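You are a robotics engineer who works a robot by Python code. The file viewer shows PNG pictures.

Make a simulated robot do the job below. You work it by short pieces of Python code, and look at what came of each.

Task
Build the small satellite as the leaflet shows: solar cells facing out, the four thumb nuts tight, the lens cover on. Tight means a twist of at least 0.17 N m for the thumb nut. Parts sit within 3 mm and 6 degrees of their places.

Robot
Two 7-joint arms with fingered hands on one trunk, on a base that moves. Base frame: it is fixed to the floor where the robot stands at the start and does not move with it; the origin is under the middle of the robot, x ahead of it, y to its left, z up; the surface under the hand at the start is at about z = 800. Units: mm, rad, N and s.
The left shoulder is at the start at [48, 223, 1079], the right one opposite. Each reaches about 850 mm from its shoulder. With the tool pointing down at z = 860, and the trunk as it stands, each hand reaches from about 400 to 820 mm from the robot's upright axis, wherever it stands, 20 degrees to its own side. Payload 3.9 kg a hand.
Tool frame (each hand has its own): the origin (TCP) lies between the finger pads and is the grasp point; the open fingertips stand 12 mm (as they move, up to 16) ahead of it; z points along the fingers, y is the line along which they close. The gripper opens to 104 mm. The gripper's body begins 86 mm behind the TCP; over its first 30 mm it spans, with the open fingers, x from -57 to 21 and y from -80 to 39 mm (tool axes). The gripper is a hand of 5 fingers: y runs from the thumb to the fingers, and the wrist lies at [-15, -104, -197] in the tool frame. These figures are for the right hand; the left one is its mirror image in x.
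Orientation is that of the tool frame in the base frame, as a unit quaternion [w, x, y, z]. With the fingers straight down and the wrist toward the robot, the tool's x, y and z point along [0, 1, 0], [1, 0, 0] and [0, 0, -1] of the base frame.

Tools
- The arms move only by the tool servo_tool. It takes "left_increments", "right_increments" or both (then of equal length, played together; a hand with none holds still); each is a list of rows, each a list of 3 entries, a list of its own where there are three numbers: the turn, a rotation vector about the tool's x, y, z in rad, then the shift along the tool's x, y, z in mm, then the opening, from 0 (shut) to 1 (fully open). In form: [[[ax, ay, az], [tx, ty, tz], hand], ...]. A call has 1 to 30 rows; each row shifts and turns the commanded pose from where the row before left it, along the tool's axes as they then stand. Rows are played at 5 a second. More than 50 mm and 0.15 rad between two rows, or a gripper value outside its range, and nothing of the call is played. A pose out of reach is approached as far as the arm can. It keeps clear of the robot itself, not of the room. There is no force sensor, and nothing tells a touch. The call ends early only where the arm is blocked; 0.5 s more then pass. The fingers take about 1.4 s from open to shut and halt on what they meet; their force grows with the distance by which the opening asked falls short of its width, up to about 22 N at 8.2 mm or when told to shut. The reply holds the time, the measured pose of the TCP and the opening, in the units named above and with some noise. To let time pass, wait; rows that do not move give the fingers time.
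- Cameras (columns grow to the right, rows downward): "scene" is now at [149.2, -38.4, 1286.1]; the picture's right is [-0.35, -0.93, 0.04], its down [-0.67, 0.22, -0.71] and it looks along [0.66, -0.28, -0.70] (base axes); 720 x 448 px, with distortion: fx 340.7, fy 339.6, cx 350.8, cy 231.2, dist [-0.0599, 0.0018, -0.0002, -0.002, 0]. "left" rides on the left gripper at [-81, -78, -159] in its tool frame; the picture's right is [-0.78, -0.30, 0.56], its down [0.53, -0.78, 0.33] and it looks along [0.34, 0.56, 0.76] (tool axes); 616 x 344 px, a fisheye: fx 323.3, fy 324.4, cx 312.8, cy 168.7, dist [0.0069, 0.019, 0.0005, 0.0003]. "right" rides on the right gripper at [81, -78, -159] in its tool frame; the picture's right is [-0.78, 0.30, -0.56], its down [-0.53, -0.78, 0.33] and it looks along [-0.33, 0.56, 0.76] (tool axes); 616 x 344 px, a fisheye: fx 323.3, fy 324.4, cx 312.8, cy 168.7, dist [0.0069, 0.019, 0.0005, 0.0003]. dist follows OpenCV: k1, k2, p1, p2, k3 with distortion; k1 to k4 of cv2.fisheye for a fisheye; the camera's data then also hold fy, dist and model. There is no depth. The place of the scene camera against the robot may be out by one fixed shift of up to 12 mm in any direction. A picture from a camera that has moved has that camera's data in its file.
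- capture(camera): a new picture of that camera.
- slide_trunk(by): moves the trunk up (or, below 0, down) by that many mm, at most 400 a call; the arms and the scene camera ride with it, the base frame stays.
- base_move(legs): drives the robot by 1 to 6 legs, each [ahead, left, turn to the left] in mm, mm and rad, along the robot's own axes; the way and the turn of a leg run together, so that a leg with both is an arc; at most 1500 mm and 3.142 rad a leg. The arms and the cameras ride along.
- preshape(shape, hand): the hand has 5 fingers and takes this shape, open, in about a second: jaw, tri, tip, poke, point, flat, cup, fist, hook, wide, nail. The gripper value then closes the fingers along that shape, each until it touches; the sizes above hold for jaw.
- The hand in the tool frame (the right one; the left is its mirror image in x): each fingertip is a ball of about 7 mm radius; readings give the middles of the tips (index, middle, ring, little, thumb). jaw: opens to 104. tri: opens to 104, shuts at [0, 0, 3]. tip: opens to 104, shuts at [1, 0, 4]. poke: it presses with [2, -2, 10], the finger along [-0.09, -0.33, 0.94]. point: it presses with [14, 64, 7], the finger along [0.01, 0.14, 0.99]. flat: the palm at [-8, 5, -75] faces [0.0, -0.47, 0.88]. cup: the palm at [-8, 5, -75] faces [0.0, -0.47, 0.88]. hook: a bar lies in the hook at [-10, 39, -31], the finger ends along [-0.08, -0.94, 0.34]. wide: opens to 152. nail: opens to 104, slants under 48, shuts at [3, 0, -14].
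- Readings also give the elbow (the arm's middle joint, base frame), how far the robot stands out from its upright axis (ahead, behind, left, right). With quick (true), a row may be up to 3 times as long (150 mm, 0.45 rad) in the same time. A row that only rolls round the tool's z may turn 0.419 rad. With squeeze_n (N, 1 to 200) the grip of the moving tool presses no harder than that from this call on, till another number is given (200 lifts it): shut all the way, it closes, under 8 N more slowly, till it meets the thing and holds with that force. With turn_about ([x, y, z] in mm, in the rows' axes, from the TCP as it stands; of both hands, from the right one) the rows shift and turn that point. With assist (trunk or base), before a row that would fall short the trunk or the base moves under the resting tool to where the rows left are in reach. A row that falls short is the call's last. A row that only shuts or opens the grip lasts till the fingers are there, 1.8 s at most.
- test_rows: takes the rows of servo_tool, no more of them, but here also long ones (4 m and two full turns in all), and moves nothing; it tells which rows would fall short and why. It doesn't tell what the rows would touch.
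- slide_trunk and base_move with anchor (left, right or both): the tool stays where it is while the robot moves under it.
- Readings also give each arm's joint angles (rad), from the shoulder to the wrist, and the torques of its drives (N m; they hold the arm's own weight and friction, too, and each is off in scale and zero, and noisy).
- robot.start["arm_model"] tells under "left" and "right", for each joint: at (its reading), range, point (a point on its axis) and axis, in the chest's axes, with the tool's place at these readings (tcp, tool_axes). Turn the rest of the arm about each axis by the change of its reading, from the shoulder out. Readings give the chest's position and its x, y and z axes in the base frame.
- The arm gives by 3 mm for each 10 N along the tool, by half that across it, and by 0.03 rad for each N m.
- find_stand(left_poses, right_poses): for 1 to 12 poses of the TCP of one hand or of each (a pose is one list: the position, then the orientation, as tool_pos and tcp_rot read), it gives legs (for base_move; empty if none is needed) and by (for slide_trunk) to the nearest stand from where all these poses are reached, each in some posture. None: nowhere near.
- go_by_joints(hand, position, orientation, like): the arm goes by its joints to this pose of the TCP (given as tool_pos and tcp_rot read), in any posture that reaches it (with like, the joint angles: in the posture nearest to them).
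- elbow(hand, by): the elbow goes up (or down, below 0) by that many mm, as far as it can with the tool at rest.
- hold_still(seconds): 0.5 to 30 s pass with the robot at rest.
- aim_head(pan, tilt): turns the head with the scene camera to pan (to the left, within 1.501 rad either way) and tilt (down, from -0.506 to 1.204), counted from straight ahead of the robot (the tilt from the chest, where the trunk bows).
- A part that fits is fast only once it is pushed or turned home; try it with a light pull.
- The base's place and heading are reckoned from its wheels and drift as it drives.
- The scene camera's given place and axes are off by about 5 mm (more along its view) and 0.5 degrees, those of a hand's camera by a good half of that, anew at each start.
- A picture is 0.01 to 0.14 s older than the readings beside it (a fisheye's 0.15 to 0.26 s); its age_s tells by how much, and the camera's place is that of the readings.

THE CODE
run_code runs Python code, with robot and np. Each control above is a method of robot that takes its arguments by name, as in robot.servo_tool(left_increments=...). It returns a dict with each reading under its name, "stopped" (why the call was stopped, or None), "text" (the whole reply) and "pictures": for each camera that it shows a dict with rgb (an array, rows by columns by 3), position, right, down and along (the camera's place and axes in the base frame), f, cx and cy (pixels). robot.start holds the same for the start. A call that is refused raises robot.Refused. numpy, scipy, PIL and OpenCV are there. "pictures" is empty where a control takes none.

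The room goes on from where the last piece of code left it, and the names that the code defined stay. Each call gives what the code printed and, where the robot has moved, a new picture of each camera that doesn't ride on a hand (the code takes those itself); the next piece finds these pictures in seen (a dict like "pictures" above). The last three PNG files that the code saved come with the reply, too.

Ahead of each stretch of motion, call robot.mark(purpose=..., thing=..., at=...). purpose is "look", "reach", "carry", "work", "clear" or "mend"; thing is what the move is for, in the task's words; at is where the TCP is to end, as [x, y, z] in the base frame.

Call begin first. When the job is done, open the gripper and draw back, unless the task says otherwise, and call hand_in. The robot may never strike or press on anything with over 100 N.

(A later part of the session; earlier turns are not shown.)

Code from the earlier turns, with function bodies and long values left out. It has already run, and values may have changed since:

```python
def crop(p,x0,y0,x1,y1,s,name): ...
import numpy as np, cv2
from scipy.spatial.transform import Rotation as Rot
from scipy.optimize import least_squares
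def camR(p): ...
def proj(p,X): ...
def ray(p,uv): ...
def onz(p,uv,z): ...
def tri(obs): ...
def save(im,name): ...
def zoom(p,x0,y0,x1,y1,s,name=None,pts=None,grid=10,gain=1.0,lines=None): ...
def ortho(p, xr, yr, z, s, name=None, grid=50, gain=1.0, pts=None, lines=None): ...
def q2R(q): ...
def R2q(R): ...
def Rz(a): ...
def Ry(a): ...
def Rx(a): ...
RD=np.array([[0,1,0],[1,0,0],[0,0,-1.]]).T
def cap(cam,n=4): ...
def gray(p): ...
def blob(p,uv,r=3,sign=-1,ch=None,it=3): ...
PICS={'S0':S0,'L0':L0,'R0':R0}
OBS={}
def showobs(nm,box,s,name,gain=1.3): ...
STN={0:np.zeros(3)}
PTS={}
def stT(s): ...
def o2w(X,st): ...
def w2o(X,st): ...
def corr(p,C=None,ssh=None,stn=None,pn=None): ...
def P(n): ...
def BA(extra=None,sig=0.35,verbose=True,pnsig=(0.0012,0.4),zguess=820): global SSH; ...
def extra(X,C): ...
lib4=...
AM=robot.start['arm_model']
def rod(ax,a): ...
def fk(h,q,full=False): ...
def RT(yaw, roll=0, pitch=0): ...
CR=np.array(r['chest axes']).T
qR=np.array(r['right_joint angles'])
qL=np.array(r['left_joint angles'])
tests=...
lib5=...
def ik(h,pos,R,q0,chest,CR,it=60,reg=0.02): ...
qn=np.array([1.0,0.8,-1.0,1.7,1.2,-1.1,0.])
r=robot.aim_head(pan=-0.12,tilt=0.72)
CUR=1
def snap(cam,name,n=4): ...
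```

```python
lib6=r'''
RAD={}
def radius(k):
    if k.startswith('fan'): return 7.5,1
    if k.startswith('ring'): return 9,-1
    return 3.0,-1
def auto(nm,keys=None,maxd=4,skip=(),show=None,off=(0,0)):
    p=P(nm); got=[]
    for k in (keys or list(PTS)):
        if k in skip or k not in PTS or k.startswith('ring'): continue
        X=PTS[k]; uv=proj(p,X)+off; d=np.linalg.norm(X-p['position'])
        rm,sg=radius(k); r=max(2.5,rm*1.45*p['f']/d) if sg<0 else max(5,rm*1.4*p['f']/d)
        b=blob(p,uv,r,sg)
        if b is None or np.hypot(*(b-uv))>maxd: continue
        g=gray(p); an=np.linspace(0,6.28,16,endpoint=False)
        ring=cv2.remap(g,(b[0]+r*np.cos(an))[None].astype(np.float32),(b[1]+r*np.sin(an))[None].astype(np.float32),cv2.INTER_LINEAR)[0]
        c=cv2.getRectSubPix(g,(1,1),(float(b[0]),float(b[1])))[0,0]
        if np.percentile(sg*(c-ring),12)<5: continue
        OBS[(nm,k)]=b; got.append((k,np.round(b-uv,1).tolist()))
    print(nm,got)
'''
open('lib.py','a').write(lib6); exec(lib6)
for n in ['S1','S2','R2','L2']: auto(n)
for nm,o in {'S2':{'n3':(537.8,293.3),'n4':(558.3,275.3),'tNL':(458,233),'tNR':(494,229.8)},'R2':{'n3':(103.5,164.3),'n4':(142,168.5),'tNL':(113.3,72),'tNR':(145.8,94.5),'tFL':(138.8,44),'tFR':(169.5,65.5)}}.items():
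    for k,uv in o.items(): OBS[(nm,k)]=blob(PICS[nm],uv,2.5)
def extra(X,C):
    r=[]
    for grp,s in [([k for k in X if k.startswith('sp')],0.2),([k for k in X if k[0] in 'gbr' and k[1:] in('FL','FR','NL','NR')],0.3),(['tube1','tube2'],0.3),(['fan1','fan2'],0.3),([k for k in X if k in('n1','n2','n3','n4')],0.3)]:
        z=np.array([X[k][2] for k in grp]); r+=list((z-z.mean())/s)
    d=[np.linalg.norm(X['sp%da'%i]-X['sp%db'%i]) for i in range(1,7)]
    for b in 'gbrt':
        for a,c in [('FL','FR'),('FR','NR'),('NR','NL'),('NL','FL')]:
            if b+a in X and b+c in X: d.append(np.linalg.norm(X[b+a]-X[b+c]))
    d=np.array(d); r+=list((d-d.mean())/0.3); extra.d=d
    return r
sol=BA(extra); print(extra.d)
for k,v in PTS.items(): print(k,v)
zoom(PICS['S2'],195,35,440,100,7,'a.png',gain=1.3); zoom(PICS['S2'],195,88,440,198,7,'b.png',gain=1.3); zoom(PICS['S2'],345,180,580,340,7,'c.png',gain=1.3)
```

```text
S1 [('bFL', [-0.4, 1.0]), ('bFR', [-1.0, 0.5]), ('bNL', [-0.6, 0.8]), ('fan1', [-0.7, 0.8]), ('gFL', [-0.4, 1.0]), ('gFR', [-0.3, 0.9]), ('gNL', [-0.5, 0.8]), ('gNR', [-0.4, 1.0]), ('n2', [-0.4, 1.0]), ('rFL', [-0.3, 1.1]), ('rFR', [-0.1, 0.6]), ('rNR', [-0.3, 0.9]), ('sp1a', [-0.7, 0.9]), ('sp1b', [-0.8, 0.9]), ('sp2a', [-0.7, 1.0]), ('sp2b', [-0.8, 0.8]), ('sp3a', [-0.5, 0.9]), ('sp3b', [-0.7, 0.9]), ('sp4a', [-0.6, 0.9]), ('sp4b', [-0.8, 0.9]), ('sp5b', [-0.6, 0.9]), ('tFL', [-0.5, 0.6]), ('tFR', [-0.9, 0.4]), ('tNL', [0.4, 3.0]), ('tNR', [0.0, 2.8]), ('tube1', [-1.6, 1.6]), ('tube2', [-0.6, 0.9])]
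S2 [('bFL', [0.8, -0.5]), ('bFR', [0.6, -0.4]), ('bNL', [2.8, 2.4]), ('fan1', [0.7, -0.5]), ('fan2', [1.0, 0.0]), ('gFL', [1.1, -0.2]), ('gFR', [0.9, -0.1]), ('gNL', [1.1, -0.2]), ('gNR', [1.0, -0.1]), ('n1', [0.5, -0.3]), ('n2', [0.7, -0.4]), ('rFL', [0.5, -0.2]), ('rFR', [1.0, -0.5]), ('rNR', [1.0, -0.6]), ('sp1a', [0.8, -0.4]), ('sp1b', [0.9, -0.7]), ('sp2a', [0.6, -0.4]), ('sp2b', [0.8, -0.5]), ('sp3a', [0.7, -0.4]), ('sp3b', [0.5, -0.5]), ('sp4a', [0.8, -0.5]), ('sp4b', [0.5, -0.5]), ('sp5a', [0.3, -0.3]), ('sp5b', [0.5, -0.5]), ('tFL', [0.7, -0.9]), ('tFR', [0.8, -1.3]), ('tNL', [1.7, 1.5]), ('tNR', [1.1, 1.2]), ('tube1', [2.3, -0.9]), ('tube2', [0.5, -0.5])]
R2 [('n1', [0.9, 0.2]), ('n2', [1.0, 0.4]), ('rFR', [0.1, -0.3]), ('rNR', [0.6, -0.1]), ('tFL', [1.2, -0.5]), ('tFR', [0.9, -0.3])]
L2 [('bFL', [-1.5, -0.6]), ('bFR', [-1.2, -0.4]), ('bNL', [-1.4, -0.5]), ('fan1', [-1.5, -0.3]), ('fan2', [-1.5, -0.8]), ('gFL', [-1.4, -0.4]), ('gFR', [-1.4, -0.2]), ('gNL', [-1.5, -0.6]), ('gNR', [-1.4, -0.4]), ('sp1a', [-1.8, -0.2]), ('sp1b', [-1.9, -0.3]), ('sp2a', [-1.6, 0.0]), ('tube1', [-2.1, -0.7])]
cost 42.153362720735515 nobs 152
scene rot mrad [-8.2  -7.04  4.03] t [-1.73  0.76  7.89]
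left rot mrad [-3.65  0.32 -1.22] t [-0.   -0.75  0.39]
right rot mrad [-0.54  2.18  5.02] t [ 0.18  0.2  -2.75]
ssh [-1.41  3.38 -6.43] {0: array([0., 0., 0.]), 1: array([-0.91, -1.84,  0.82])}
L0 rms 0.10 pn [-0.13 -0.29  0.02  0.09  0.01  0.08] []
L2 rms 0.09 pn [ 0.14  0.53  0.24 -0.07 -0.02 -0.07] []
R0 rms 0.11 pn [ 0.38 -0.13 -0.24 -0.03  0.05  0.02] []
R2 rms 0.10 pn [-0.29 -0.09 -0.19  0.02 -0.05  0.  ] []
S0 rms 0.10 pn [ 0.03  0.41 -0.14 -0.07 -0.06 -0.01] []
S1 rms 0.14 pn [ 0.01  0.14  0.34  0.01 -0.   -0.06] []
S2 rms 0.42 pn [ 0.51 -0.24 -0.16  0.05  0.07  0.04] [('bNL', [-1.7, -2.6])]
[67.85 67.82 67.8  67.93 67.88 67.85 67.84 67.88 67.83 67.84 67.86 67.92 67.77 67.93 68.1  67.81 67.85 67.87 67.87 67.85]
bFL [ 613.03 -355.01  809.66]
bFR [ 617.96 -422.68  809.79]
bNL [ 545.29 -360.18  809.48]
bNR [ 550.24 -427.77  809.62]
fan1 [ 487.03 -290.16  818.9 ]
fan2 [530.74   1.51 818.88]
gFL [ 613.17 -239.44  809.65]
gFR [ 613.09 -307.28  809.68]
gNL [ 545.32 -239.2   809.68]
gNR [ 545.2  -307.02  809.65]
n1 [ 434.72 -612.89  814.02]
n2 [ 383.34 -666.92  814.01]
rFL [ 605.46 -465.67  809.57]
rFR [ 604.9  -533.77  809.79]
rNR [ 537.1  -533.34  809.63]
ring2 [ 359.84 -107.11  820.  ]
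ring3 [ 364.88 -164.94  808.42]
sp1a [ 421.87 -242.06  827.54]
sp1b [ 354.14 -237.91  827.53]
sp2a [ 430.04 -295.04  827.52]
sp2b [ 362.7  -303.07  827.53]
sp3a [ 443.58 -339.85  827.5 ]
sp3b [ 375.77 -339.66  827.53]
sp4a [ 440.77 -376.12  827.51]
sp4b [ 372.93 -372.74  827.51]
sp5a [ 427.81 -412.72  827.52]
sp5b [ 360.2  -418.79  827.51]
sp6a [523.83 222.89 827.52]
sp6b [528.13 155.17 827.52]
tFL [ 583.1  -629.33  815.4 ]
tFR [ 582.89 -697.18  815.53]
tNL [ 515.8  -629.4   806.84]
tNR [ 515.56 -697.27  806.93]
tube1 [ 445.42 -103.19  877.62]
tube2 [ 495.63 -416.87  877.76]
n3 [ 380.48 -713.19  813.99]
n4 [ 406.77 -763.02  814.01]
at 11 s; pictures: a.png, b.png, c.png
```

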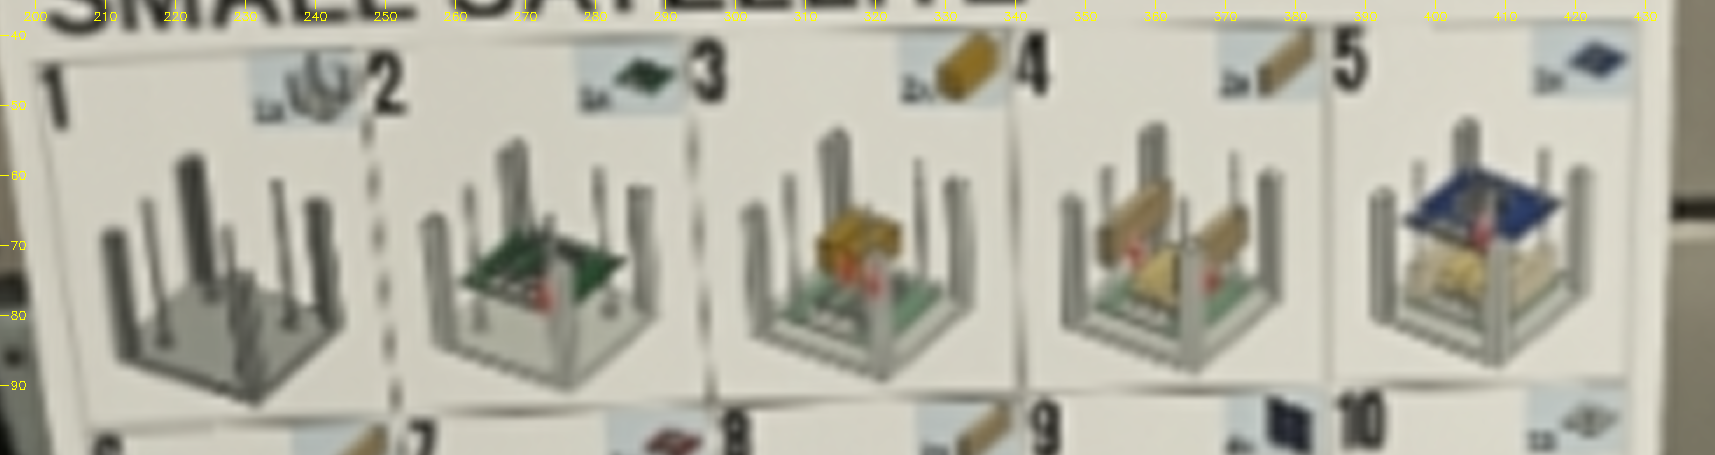

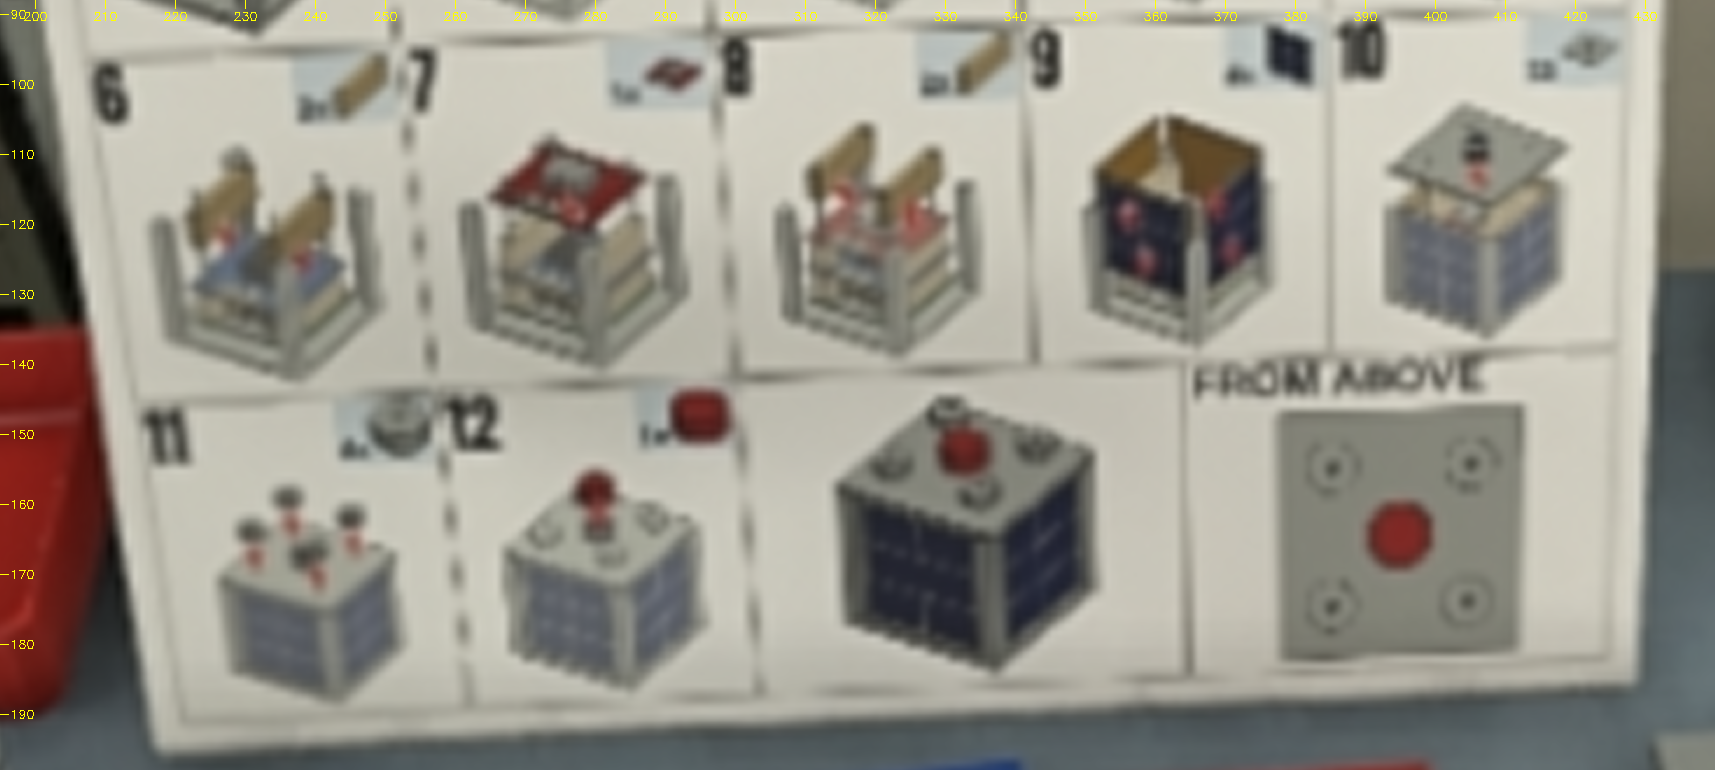

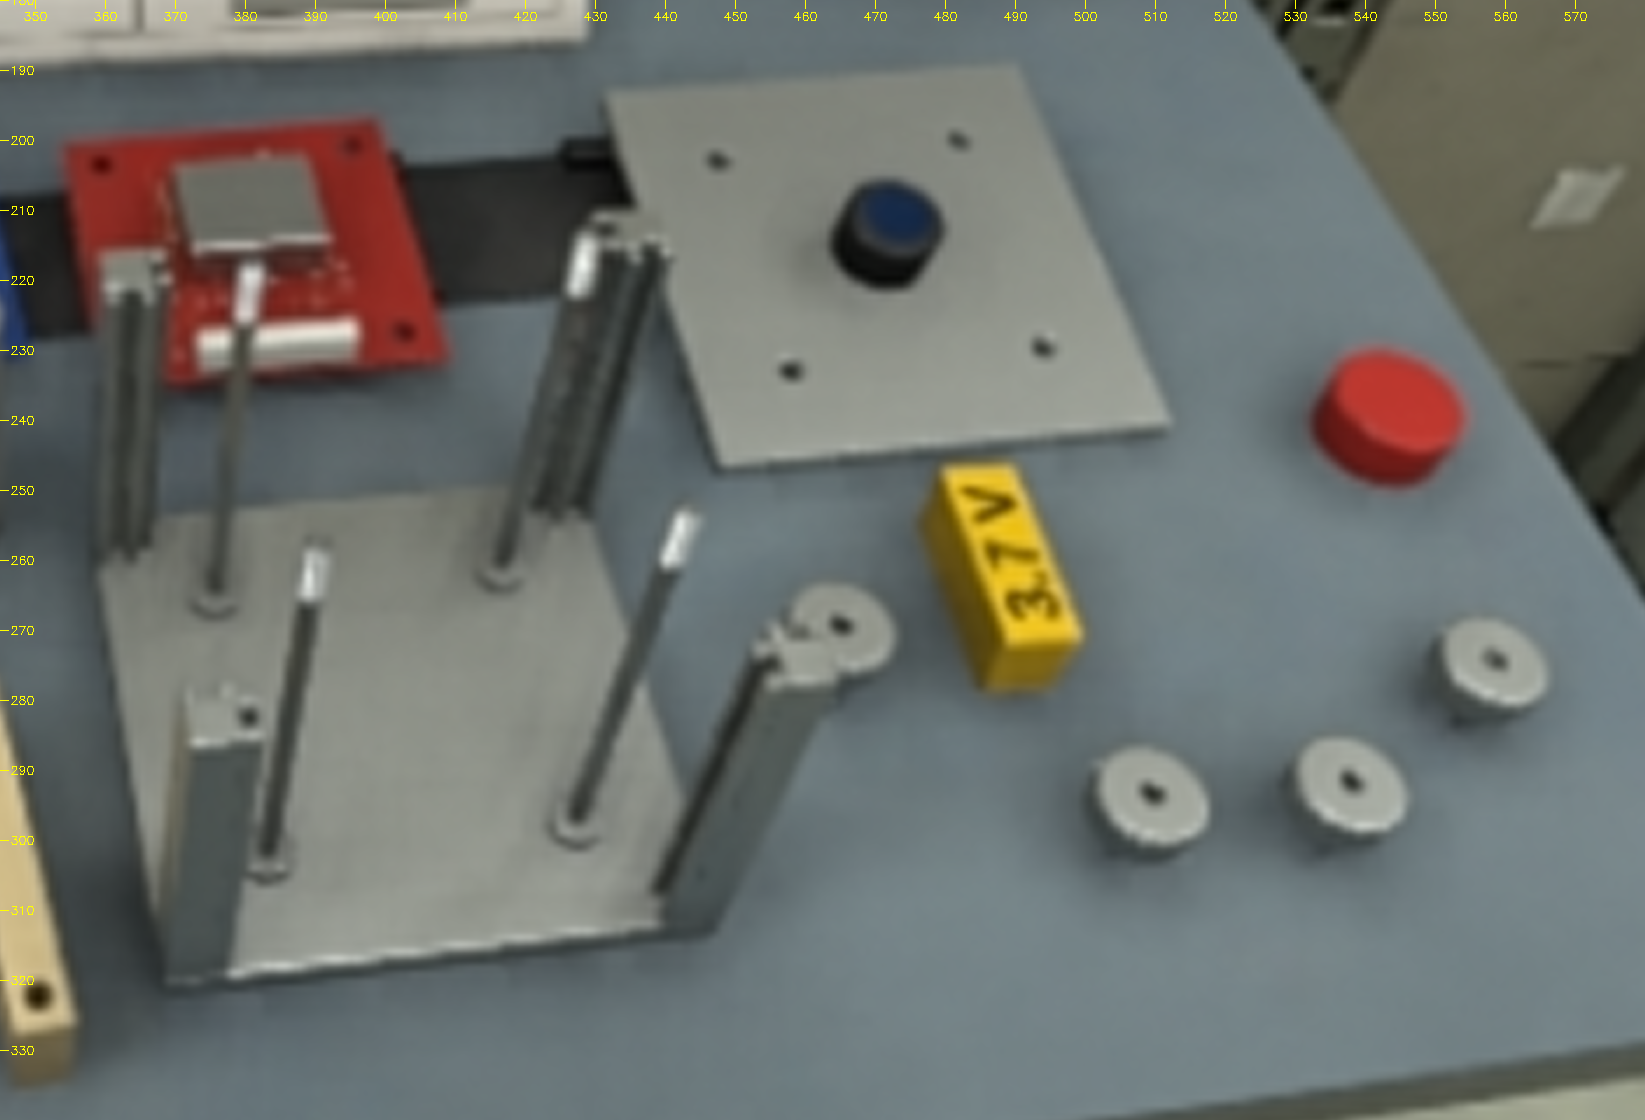

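```python
lib7=r'''
from scipy.spatial.transform import Slerp
ST={}
OPEN={'left':1.0,'right':1.0}
def upd(r):
    ST.update({k:v for k,v in r.items() if k not in('pictures',)}); return r
def pose(h):
    return o2w(np.array(ST[h+'_tool_pos'],float),CUR), stT(STN[CUR])[0]@q2R(ST[h+'_tcp_rot'])
def ypr(R):
    M=R@RD.T; e=Rot.from_matrix(M).as_euler('ZXY',degrees=True); return e
def rep(h):
    p,R=pose(h); print(h,'t',ST['t'],'pos',p,'yaw,roll,pitch',ypr(R),'w',ST[h+'_grip_width'],'stopped',ST['stopped'],'q',ST[h+'_joint angles'])
def plan(p0,R0,o0,wps,v=40,w=0.12,blend=40,ease=True,vend=None):
    # wps: list of (pos,R or None,open or None[,speed of the leg])
    Ps=[np.array(p0,float)];Rs=[R0];Os=[o0];Vs=[]
    for wp in wps:
        Ps.append(np.array(wp[0],float) if wp[0] is not None else Ps[-1]); Rs.append(wp[1] if len(wp)>1 and wp[1] is not None else Rs[-1]); Os.append(wp[2] if len(wp)>2 and wp[2] is not None else Os[-1]); Vs.append(wp[3] if len(wp)>3 else v)
    n=len(wps); sl=Slerp(np.arange(n+1),Rot.from_matrix(np.array(Rs))); Ps=np.array(Ps)
    L=np.linalg.norm(np.diff(Ps,axis=0),axis=1)
    def lin(s): return np.stack([np.interp(s,np.arange(n+1),Ps[:,k]) for k in range(3)],-1)
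    s=np.linspace(0,n,n*200+1); X=lin(s)
    for i in range(1,n):
        b=min(blend,0.45*L[i-1],0.45*L[i])
        if b<0.5: continue
        a0=i-b/L[i-1]; a1=i+b/L[i]; m=(s>a0)&(s<a1)
        u=np.where(s[m]<i,0.5*(s[m]-a0)/(i-a0),0.5+0.5*(s[m]-i)/(a1-i))[:,None]
        X[m]=(1-u)**2*lin(a0)+2*u*(1-u)*Ps[i]+u**2*lin(a1)
    Q=sl(s); ang=(Q[:-1].inv()*Q[1:]).magnitude(); d=np.linalg.norm(np.diff(X,axis=0),axis=1)
    O=np.interp(s,np.arange(n+1),Os)
    vs=np.array(Vs,float)[np.minimum(s[:-1].astype(int),n-1)]
    dt=np.maximum.reduce([d/vs,ang/w,np.abs(np.diff(O))/0.14])+1e-9
    if ease:
        T=np.concatenate([[0],np.cumsum(dt)]); tm=(T[:-1]+T[1:])/2; k=min(1.0,T[-1]/2)
        dt=dt/np.clip(np.sqrt(np.minimum(tm,T[-1]-tm)/k),0.15,1)
    T=np.concatenate([[0],np.cumsum(dt)]); N=max(1,int(np.ceil(T[-1]-0.05)))
    return dict(s=s,T=T,X=X,sl=sl,O=O,N=N)
def sample(pl,N=None):
    N=N or pl['N']; T=pl['T']; tt=np.linspace(0,T[-1],N+1); ss=np.interp(tt,T,pl['s'])
    X=np.stack([np.interp(tt,T,pl['X'][:,k]) for k in range(3)],-1); Q=pl['sl'](np.clip(ss,0,pl['s'][-1])); O=np.interp(tt,T,pl['O'])
    rows=[]
    for i in range(N):
        rows.append([(Q[i].inv()*Q[i+1]).as_rotvec().tolist(),Q[i].inv().apply(X[i+1]-X[i]).tolist(),float(np.clip(O[i+1],0,1))])
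    return rows
def mkrows(h,wps,start=None,**k):
    p,R=start or pose(h); return sample(plan(p,R,OPEN[h],wps,**k))
def play(h,rows,quiet=False,**kw):
    for i in range(0,len(rows),30):
        r=upd(robot.servo_tool(**{h+'_increments':rows[i:i+30]},**kw)); OPEN[h]=rows[i:i+30][-1][2]
        if r['stopped']: print('STOPPED',r['stopped']); break
    if not quiet: rep(h)
    return r
def go(h,wps,test=False,kw={},quiet=False,**k):
    rows=mkrows(h,wps,**k)
    if test:
        print(len(rows),robot.test_rows(**{h+'_increments':rows[:30]})['text']); return
    return play(h,rows,quiet,**kw)
def go2(wl,wr,kl={},kr={},kw={}):
    pl=plan(*pose('left'),OPEN['left'],wl,**kl); pr=plan(*pose('right'),OPEN['right'],wr,**kr); N=max(pl['N'],pr['N'])
    a,b=sample(pl,N),sample(pr,N)
    for i in range(0,N,30):
        r=upd(robot.servo_tool(left_increments=a[i:i+30],right_increments=b[i:i+30],**kw)); OPEN['left']=a[i:i+30][-1][2]; OPEN['right']=b[i:i+30][-1][2]
        if r['stopped']: print('STOPPED',r['stopped']); break
    rep('left');rep('right'); return r
def rel(h,d,dR=None,o=None,**k):
    p,R=pose(h); return go(h,[(p+np.array(d,float),None if dR is None else dR@R,o)],**k)
def grip(h,o,sq=None):
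    kw={} if sq is None else {'squeeze_n':sq}
    r=play(h,[[[0,0,0],[0,0,0],o]],**kw); print(ST[h+'_fingertips']); return r
def mark(purpose,thing,at): robot.mark(purpose=purpose,thing=thing,at=[round(float(x),1) for x in w2o(np.array(at,float),CUR)])
def shape(h,s):
    r=upd(robot.preshape(shape=s,hand=h)); OPEN[h]=1.0; print(s,r[h+'_fingertips'],r[h+'_grip_width'])
'''
open('lib.py','a').write(lib7); exec(lib7)
del OBS[('S2','bNL')]
upd(r)
tgt=[450,-560,1000]
go('right',[(tgt,RT(0))],test=True)
mark('reach','green board',[579,-273,809])
shape('right','tri')
r=go('right',[(tgt,RT(0))])
print(r.keys(), r['pictures'].keys())
snap('right','R3'); snap('scene','S3'); 
zoom(PICS['R3'],0,0,616,344,2.8,'a.png',grid=50,gain=1.2); zoom(PICS['S3'],300,0,720,350,3.5,'b.png',grid=50,gain=1.6)
```

```text
11 every row is in reach
right fingertips at the last pose, as now bent (base frame): [[507.0, -552.0, 992.0], [508.0, -569.0, 991.0], [508.0, -586.0, 995.0], [506.0, -601.0, 1014.0], [390.0, -558.0, 993.0]]
tri [[8.9, 58.7, 2.8], [-9.0, 58.5, 3.8], [-25.0, -7.2, -53.0], [-35.7, -9.0, -57.1], [-0.1, -58.4, 2.3]] 102.1
right t 15.5 pos [ 448.13 -559.52  997.  ] yaw,roll,pitch [-0.11 -0.    0.16] w 102.1 stopped None q [-0.422, 2.382, 0.803, 2.218, 1.485, -1.011, 1.381]
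dict_keys(['stopped', 'text', 't', 'left_tool_pos', 'left_tcp_rot', 'left_grip_width', 'left_shape', 'left_fingertips', 'left_joint angles', 'left_joint torques', 'left_elbow', 'right_tool_pos', 'right_tcp_rot', 'right_grip_width', 'right_shape', 'right_fingertips', 'right_joint angles', 'right_joint torques', 'right_elbow', "right joints allow a turn about the tool's z of", 'trunk travel left (down, up)', 'robot x, y, heading', 'stands out', 'chest position', 'chest axes', 'head pan, tilt', 'pictures']) dict_keys([])
at 16 s; pictures: scene, a.png, b.png
```

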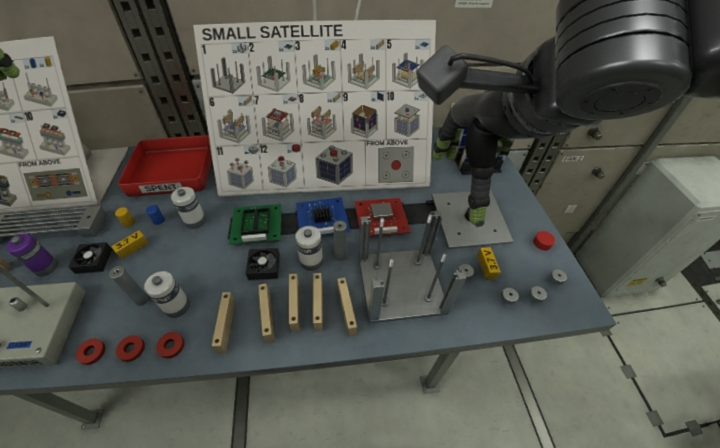

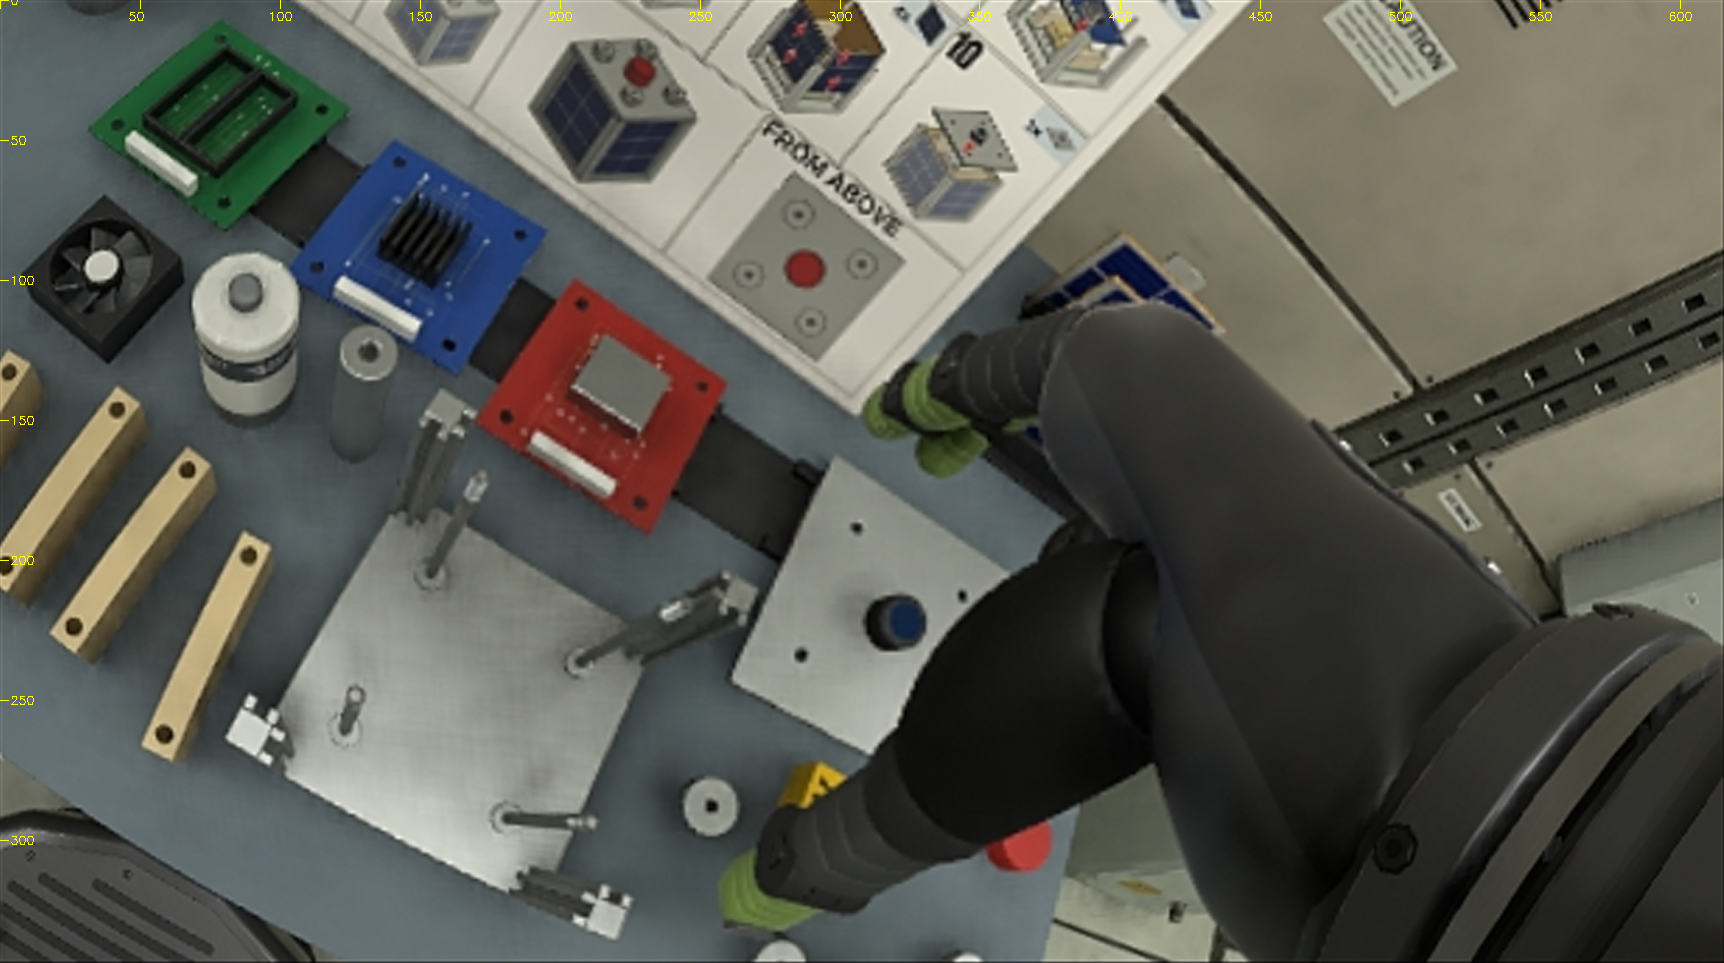

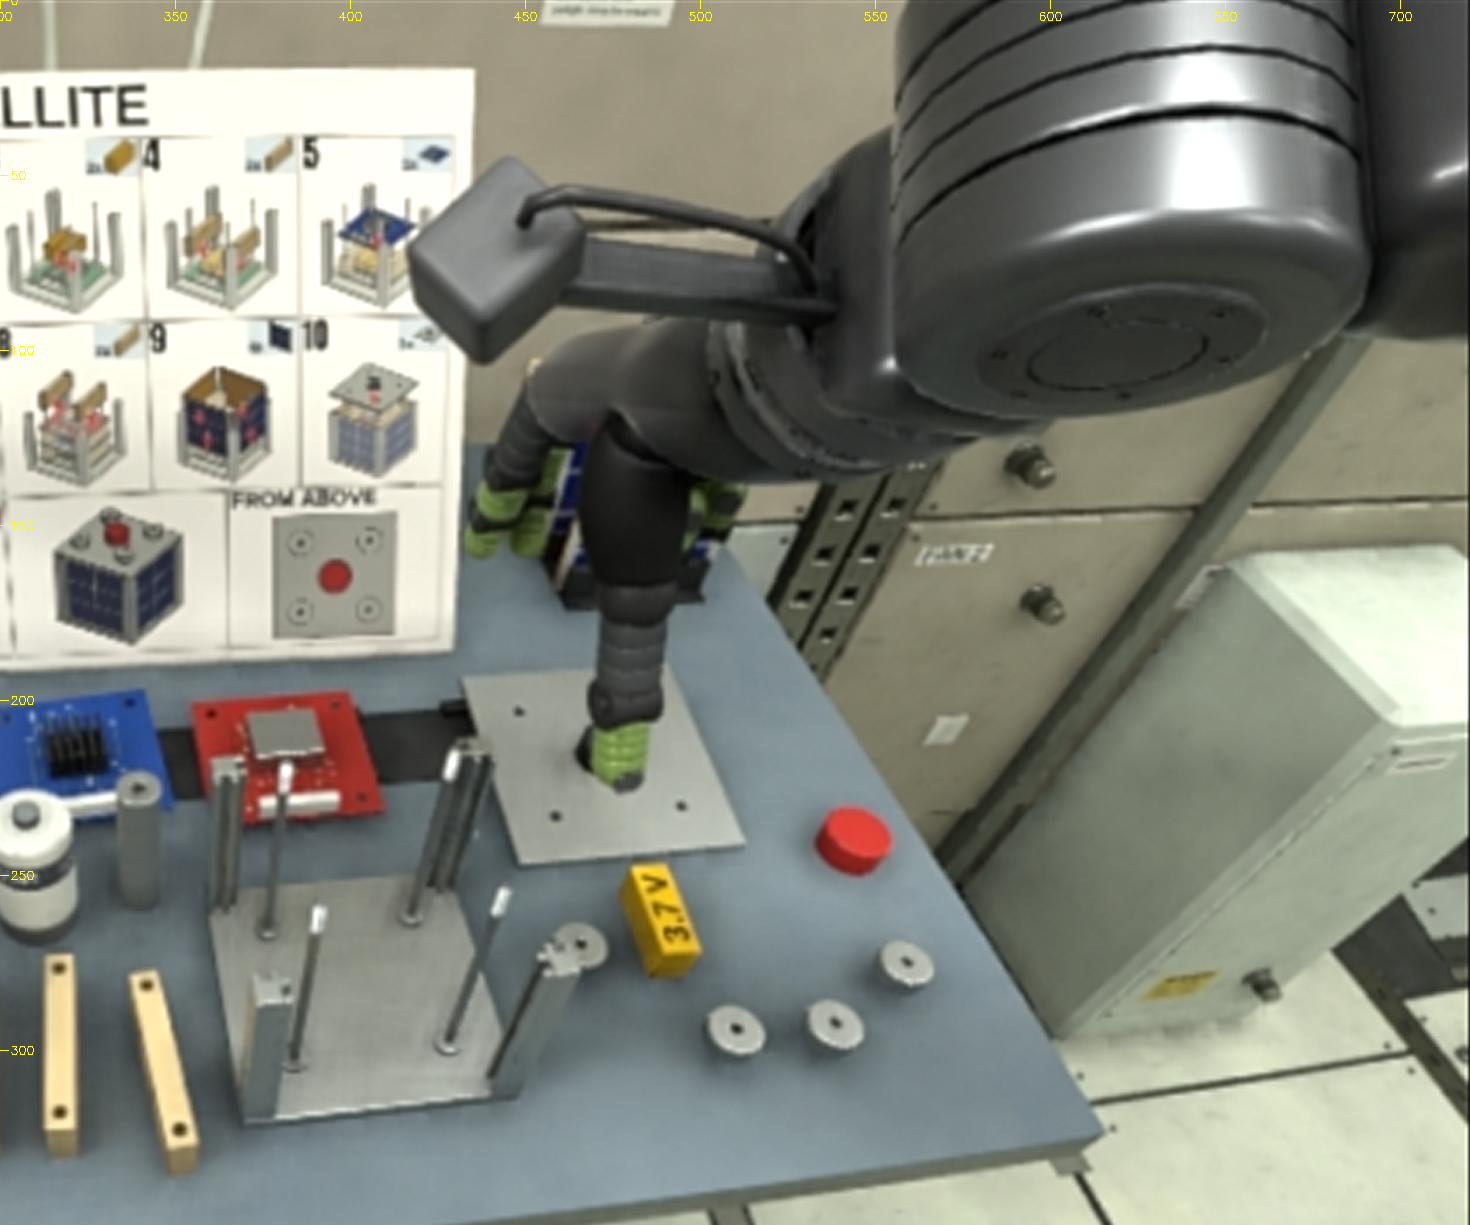

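```python
print(r["right joints allow a turn about the tool's z of"], r['right_elbow'])
auto('R3'); auto('S3')
def extra(X,C):
    r=[]
    for grp,s in [([k for k in X if k.startswith('sp')],0.15),([k for k in X if k[0] in 'gbr' and k[1:] in('FL','FR','NL','NR')],0.2),(['tube1','tube2'],0.3),(['fan1','fan2'],0.3),([k for k in X if k in('n1','n2','n3','n4')],0.2)]:
        z=np.array([X[k][2] for k in grp]); r+=list((z-z.mean())/s)
    d=[np.linalg.norm(X['sp%da'%i]-X['sp%db'%i]) for i in range(1,7)]
    for b in 'gbrt':
        for a,c in [('FL','FR'),('FR','NR'),('NR','NL'),('NL','FL')]:
            if b+a in X and b+c in X: d.append(np.linalg.norm(X[b+a]-X[b+c]))
    d=np.array(d); r+=list((d-68)/0.3); extra.d=d
    return r
OBS.pop(('S3','bNL'),None)
sol=BA(extra); print(extra.d)
zoom(PICS['R3'],70,130,280,344,6.5,'a.png',gain=1.2)
zoom(PICS['R3'],25,0,200,140,8,'b.png',gain=1.8)
```

```text
[1.047, -2.793] [192.6, -820.4, 1278.2]
R3 [('bFL', [1.1, -0.8]), ('bFR', [0.9, -0.7]), ('bNL', [1.5, -1.0]), ('bNR', [1.2, -0.8]), ('fan1', [1.1, -0.6]), ('gFL', [1.5, -1.2]), ('gFR', [0.9, -0.8]), ('gNL', [1.1, -1.1]), ('gNR', [1.2, -0.7]), ('n1', [1.1, -0.8]), ('rFL', [0.6, -0.9]), ('rFR', [0.7, -0.8]), ('rNR', [0.9, -1.0]), ('sp3a', [1.1, -0.6]), ('sp4a', [1.2, -0.5]), ('sp4b', [1.2, -0.3]), ('sp5a', [1.4, -0.7]), ('sp5b', [1.5, -0.3]), ('tFL', [0.9, -0.6]), ('tFR', [0.7, -0.9]), ('tNL', [0.9, -0.7]), ('tube2', [1.7, -0.9])]
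S3 [('bFL', [0.9, -0.2]), ('bFR', [0.2, -0.0]), ('bNL', [1.9, 2.8]), ('fan1', [0.1, 0.2]), ('fan2', [-0.1, 0.4]), ('gFL', [0.2, 0.1]), ('gFR', [0.1, 0.2]), ('gNL', [0.2, 0.0]), ('gNR', [0.1, 0.2]), ('n1', [0.2, -0.0]), ('n2', [0.3, -0.1]), ('rFL', [0.1, 0.1]), ('rFR', [0.1, 0.3]), ('rNR', [0.1, -0.1]), ('sp1a', [0.2, 0.2]), ('sp1b', [0.2, 0.2]), ('sp2a', [0.2, 0.1]), ('sp2b', [0.2, 0.2]), ('sp3a', [0.2, 0.1]), ('sp3b', [0.2, 0.3]), ('sp4a', [0.1, 0.2]), ('sp4b', [0.2, 0.2]), ('sp5a', [0.3, 0.1]), ('sp5b', [0.3, 0.1]), ('tFL', [0.2, 0.0]), ('tNL', [0.3, -0.2]), ('tNR', [0.2, 0.1]), ('tube1', [0.9, -0.3]), ('tube2', [0.1, 0.0]), ('n3', [0.3, -0.0]), ('n4', [0.2, 0.1])]
cost 36.21274440613404 nobs 203
scene rot mrad [-7.88 -6.67  5.24] t [-0.94  0.34  6.91]
left rot mrad [-2.89  0.2  -0.39] t [-0.08 -1.4  -0.08]
right rot mrad [-1.89  3.9   6.  ] t [-0.35  0.54 -3.41]
ssh [-1.12  3.78 -7.13] {0: array([0., 0., 0.]), 1: array([-1.37, -1.72,  0.48])}
L0 rms 0.13 pn [-0.05 -0.1  -0.14  0.05  0.02  0.09] []
L2 rms 0.11 pn [ 0.09  0.3   0.3  -0.   -0.05 -0.07] []
R0 rms 0.13 pn [ 0.52 -0.76 -0.13  0.04 -0.07  0.06] []
R2 rms 0.12 pn [-0.42 -0.53 -0.4   0.06 -0.12  0.07] []
R3 rms 0.15 pn [-0.12  1.06 -0.1  -0.15  0.2  -0.12] []
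S0 rms 0.11 pn [ 0.01  0.22 -0.17 -0.09  0.06  0.09] []
S1 rms 0.16 pn [ 0.34  0.17  0.24  0.   -0.02 -0.08] []
S2 rms 0.13 pn [ 0.16 -0.15 -0.14  0.05 -0.02 -0.01] []
S3 rms 0.14 pn [ 0.19 -0.23  0.04  0.03 -0.01 -0.03] []
[67.96 67.95 67.9  68.05 68.02 67.99 67.91 67.99 67.94 68.01 67.9  68.04 67.91 67.96 68.25 67.9  67.94 68.02 67.98 67.97]
at 16 s; pictures: a.png, b.png
```

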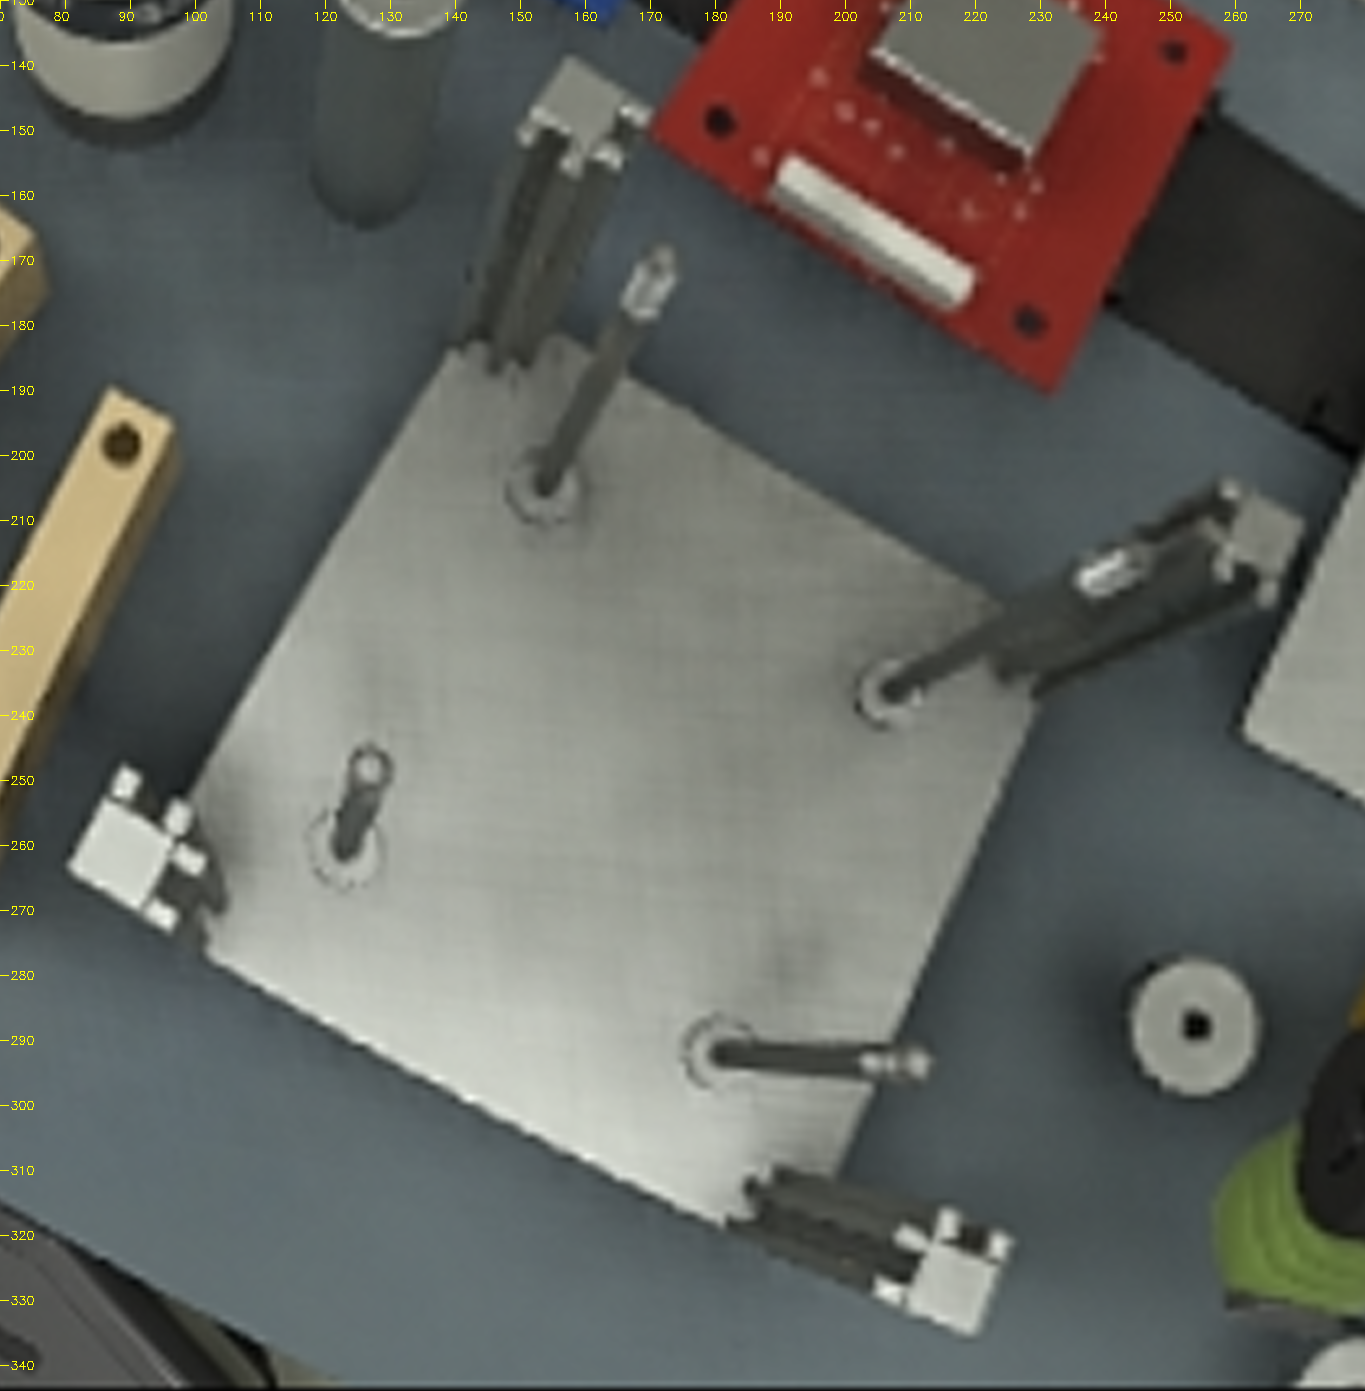

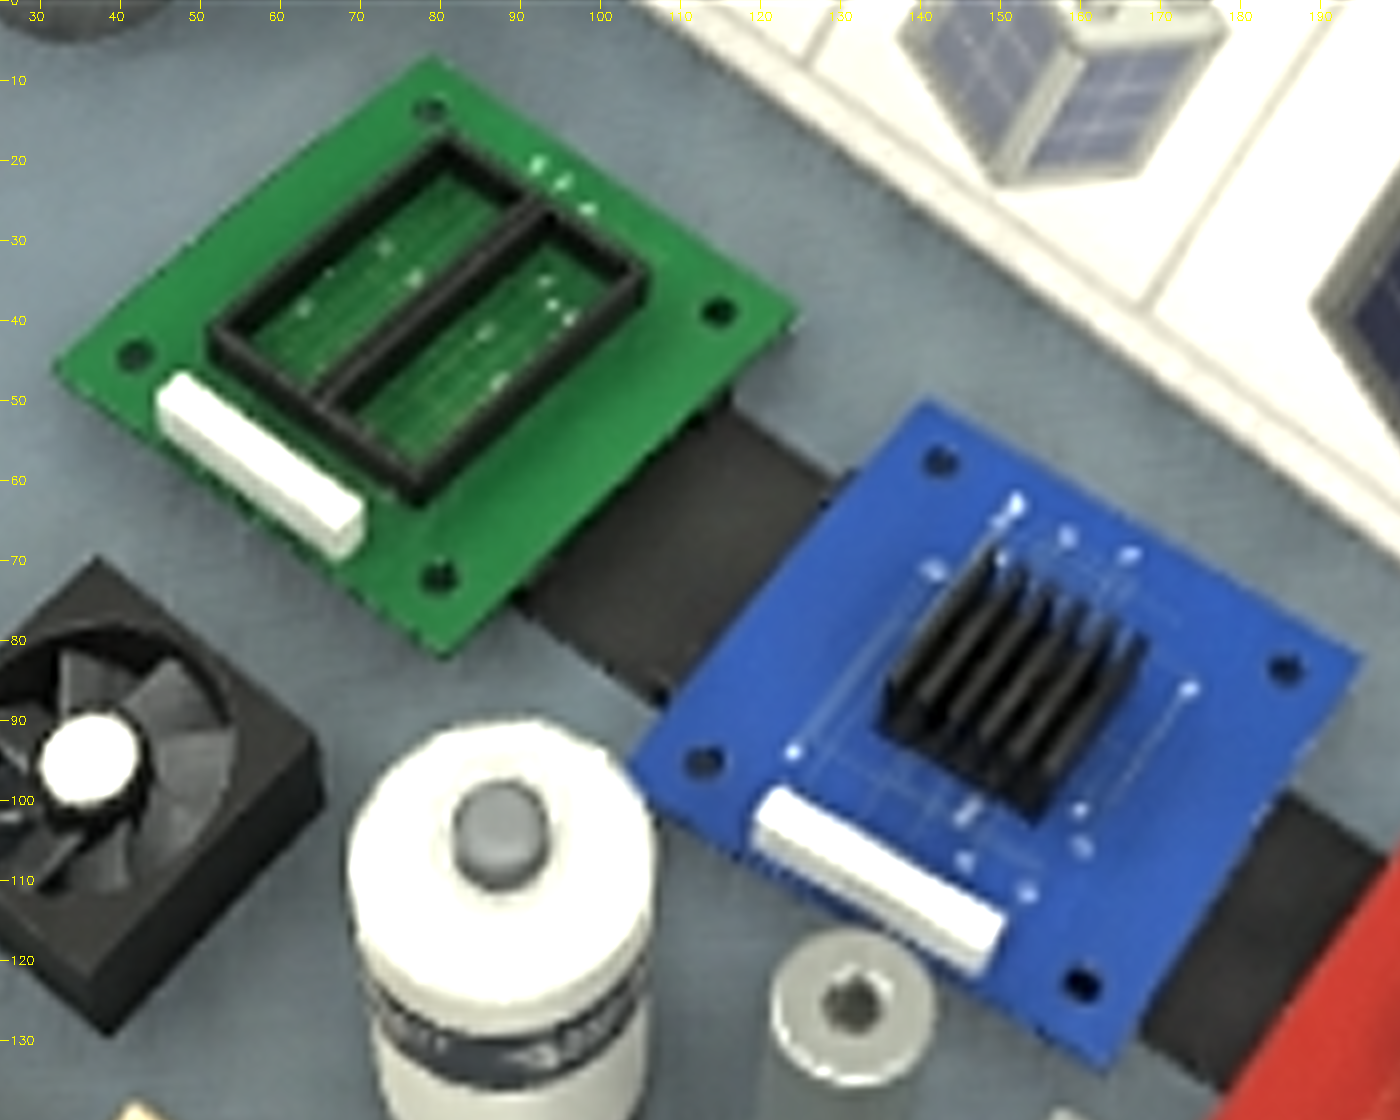

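```python
SG={'FL':(1,1),'FR':(1,-1),'NL':(-1,1),'NR':(-1,-1)}
fo={'R3':{'cFL':(153.5,205.4),'cNL':(123.2,260.8),'cFR':(206.9,236.5),'cNR':(180.8,291.8),'tNL':(126.8,247.8),'tNR':(210.9,293.5),'tFL':(171.5,170.3),'tFR':(243.8,216.5),'oNL':(80.5,263.2),'oNR':(220,335.2),'oFL':(157.8,138.8),'oFR':(270.8,210.2)},
'S2':{'tFL':(381,217.9),'tNL':(390.1,258.6),'tFR':(428.6,213.6),'tNR':(443,253.1),'cFL':(375.6,265.4),'cFR':(416.3,261.6),'cNR':(427.3,297.7),'cNL':(383.1,302.9),'oNL':(372,286.3),'oNR':(464.7,277.4),'oFL':(359.6,216.4)},
'R0':{'cFL':(211.8,172.8),'cFR':(248,195.5),'cNR':(230.3,232.7),'tNL':(215,188),'oNL':(182.5,198.5),'oNR':(266.3,248.3),'oFL':(225.5,124.5)},
'S0':{'cFL':(497,242),'cFR':(524,233.5),'cNR':(547.8,258.5),'tFL':(519,197.5),'tNL':(547.5,223),'tNR':(577,214.5)}}
def fpt(x,k):
    s=np.array(SG[k[1:]]); h,z={'c':(34,x[3]),'t':(34,x[4]),'o':(x[6],x[5])}[k[0]]
    return Rz(x[2])@np.array([s[0]*h,s[1]*h,z])+[x[0],x[1],0]
def f(x): return np.concatenate([proj(P(n),fpt(x,k))-uv for n,o in fo.items() for k,uv in o.items()])
s=least_squares(f,[428,-505,0,808,922,900,59],loss='soft_l1',f_scale=0.4); FX=s.x; print(FX, np.sqrt((s.fun**2).mean())); print(s.fun.reshape(-1,2).T)
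FC=FX[:2].copy(); FYAW=FX[2]
ortho(P('R3'),(FC[0]-70,FC[0]+70),(FC[1]-70,FC[1]+70),FX[5],9,'a.png',grid=10,gain=1.2)
G=np.mean([PTS['g'+k] for k in SG],0); print(G)
ortho(P('R3'),(G[0]-55,G[0]+55),(G[1]-55,G[1]+55),G[2],9,'b.png',grid=10,gain=1.8)
ortho(P('L2'),(G[0]-55,G[0]+55),(G[1]-55,G[1]+55),G[2],9,'c.png',grid=10,gain=1.8)
for k,v in PTS.items(): print(k,v,end='; ')
```

```text
[ 428.75 -506.96   -0.19  808.34  921.4   900.84   59.57] 0.3965468280429136
[[-0.02 -0.17 -0.37 -0.09  0.05 -0.54  0.16  0.9   0.09 -0.46 -0.27 -0.36 -0.13  0.25  0.42  0.17  0.07  0.2  -0.19 -0.07  0.29  0.08 -0.13  0.52  0.83  1.18
   0.11 -0.8   0.35  0.49 -0.24 -0.21 -0.19 -0.18 -0.56  0.28]
 [-0.14 -0.09  0.32  0.41  0.52  0.01  0.21 -0.9   0.19 -0.08 -0.1   0.21  0.22 -0.51  0.6   0.01 -0.11 -0.2  -0.02 -0.5   0.14 -0.47 -0.12 -0.42 -0.19  0.05
  -0.68  0.28 -0.15 -0.41  0.4   0.98  0.43 -0.22  0.41  0.06]]
[ 579.55 -273.85  809.64]
bFL [ 613.42 -355.85  809.63]; bFR [ 618.13 -423.58  809.71]; bNL [ 545.64 -360.74  809.63]; bNR [ 550.27 -428.49  809.64]; fan1 [ 487.15 -290.69  818.79]; fan2 [531.29   1.43 818.79]; gFL [ 613.74 -240.07  809.63]; gFR [ 613.36 -307.98  809.66]; gNL [ 545.73 -239.71  809.65]; gNR [ 545.37 -307.65  809.63]; n1 [ 434.11 -613.48  814.26]; n2 [ 382.63 -667.44  814.26]; rFL [ 605.25 -466.3   809.64]; rFR [ 604.77 -534.55  809.7 ]; rNR [ 536.88 -534.02  809.66]; ring2 [ 359.96 -107.26  820.  ]; ring3 [ 365.06 -165.2   808.2 ]; sp1a [ 421.97 -242.43  827.48]; sp1b [ 354.14 -238.18  827.48]; sp2a [ 430.06 -295.47  827.48]; sp2b [ 362.58 -303.42  827.49]; sp3a [ 443.47 -340.35  827.47]; sp3b [ 375.57 -340.05  827.49]; sp4a [ 440.58 -376.65  827.47]; sp4b [ 372.62 -373.18  827.48]; sp5a [ 427.61 -413.31  827.48]; sp5b [ 359.86 -419.34  827.47]; sp6a [524.77 223.1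  827.48]; sp6b [528.97 155.25 827.48]; tFL [ 582.63 -630.22  815.56]; tFR [ 582.45 -698.17  815.58]; tNL [ 515.18 -630.15  807.19]; tNR [ 514.98 -698.13  807.01]; tube1 [ 445.96 -103.54  877.41]; tube2 [ 495.76 -417.55  877.6 ]; n3 [ 379.66 -713.67  814.26]; n4 [ 405.81 -763.46  814.25];
at 16 s; pictures: a.png, b.png, c.png
```

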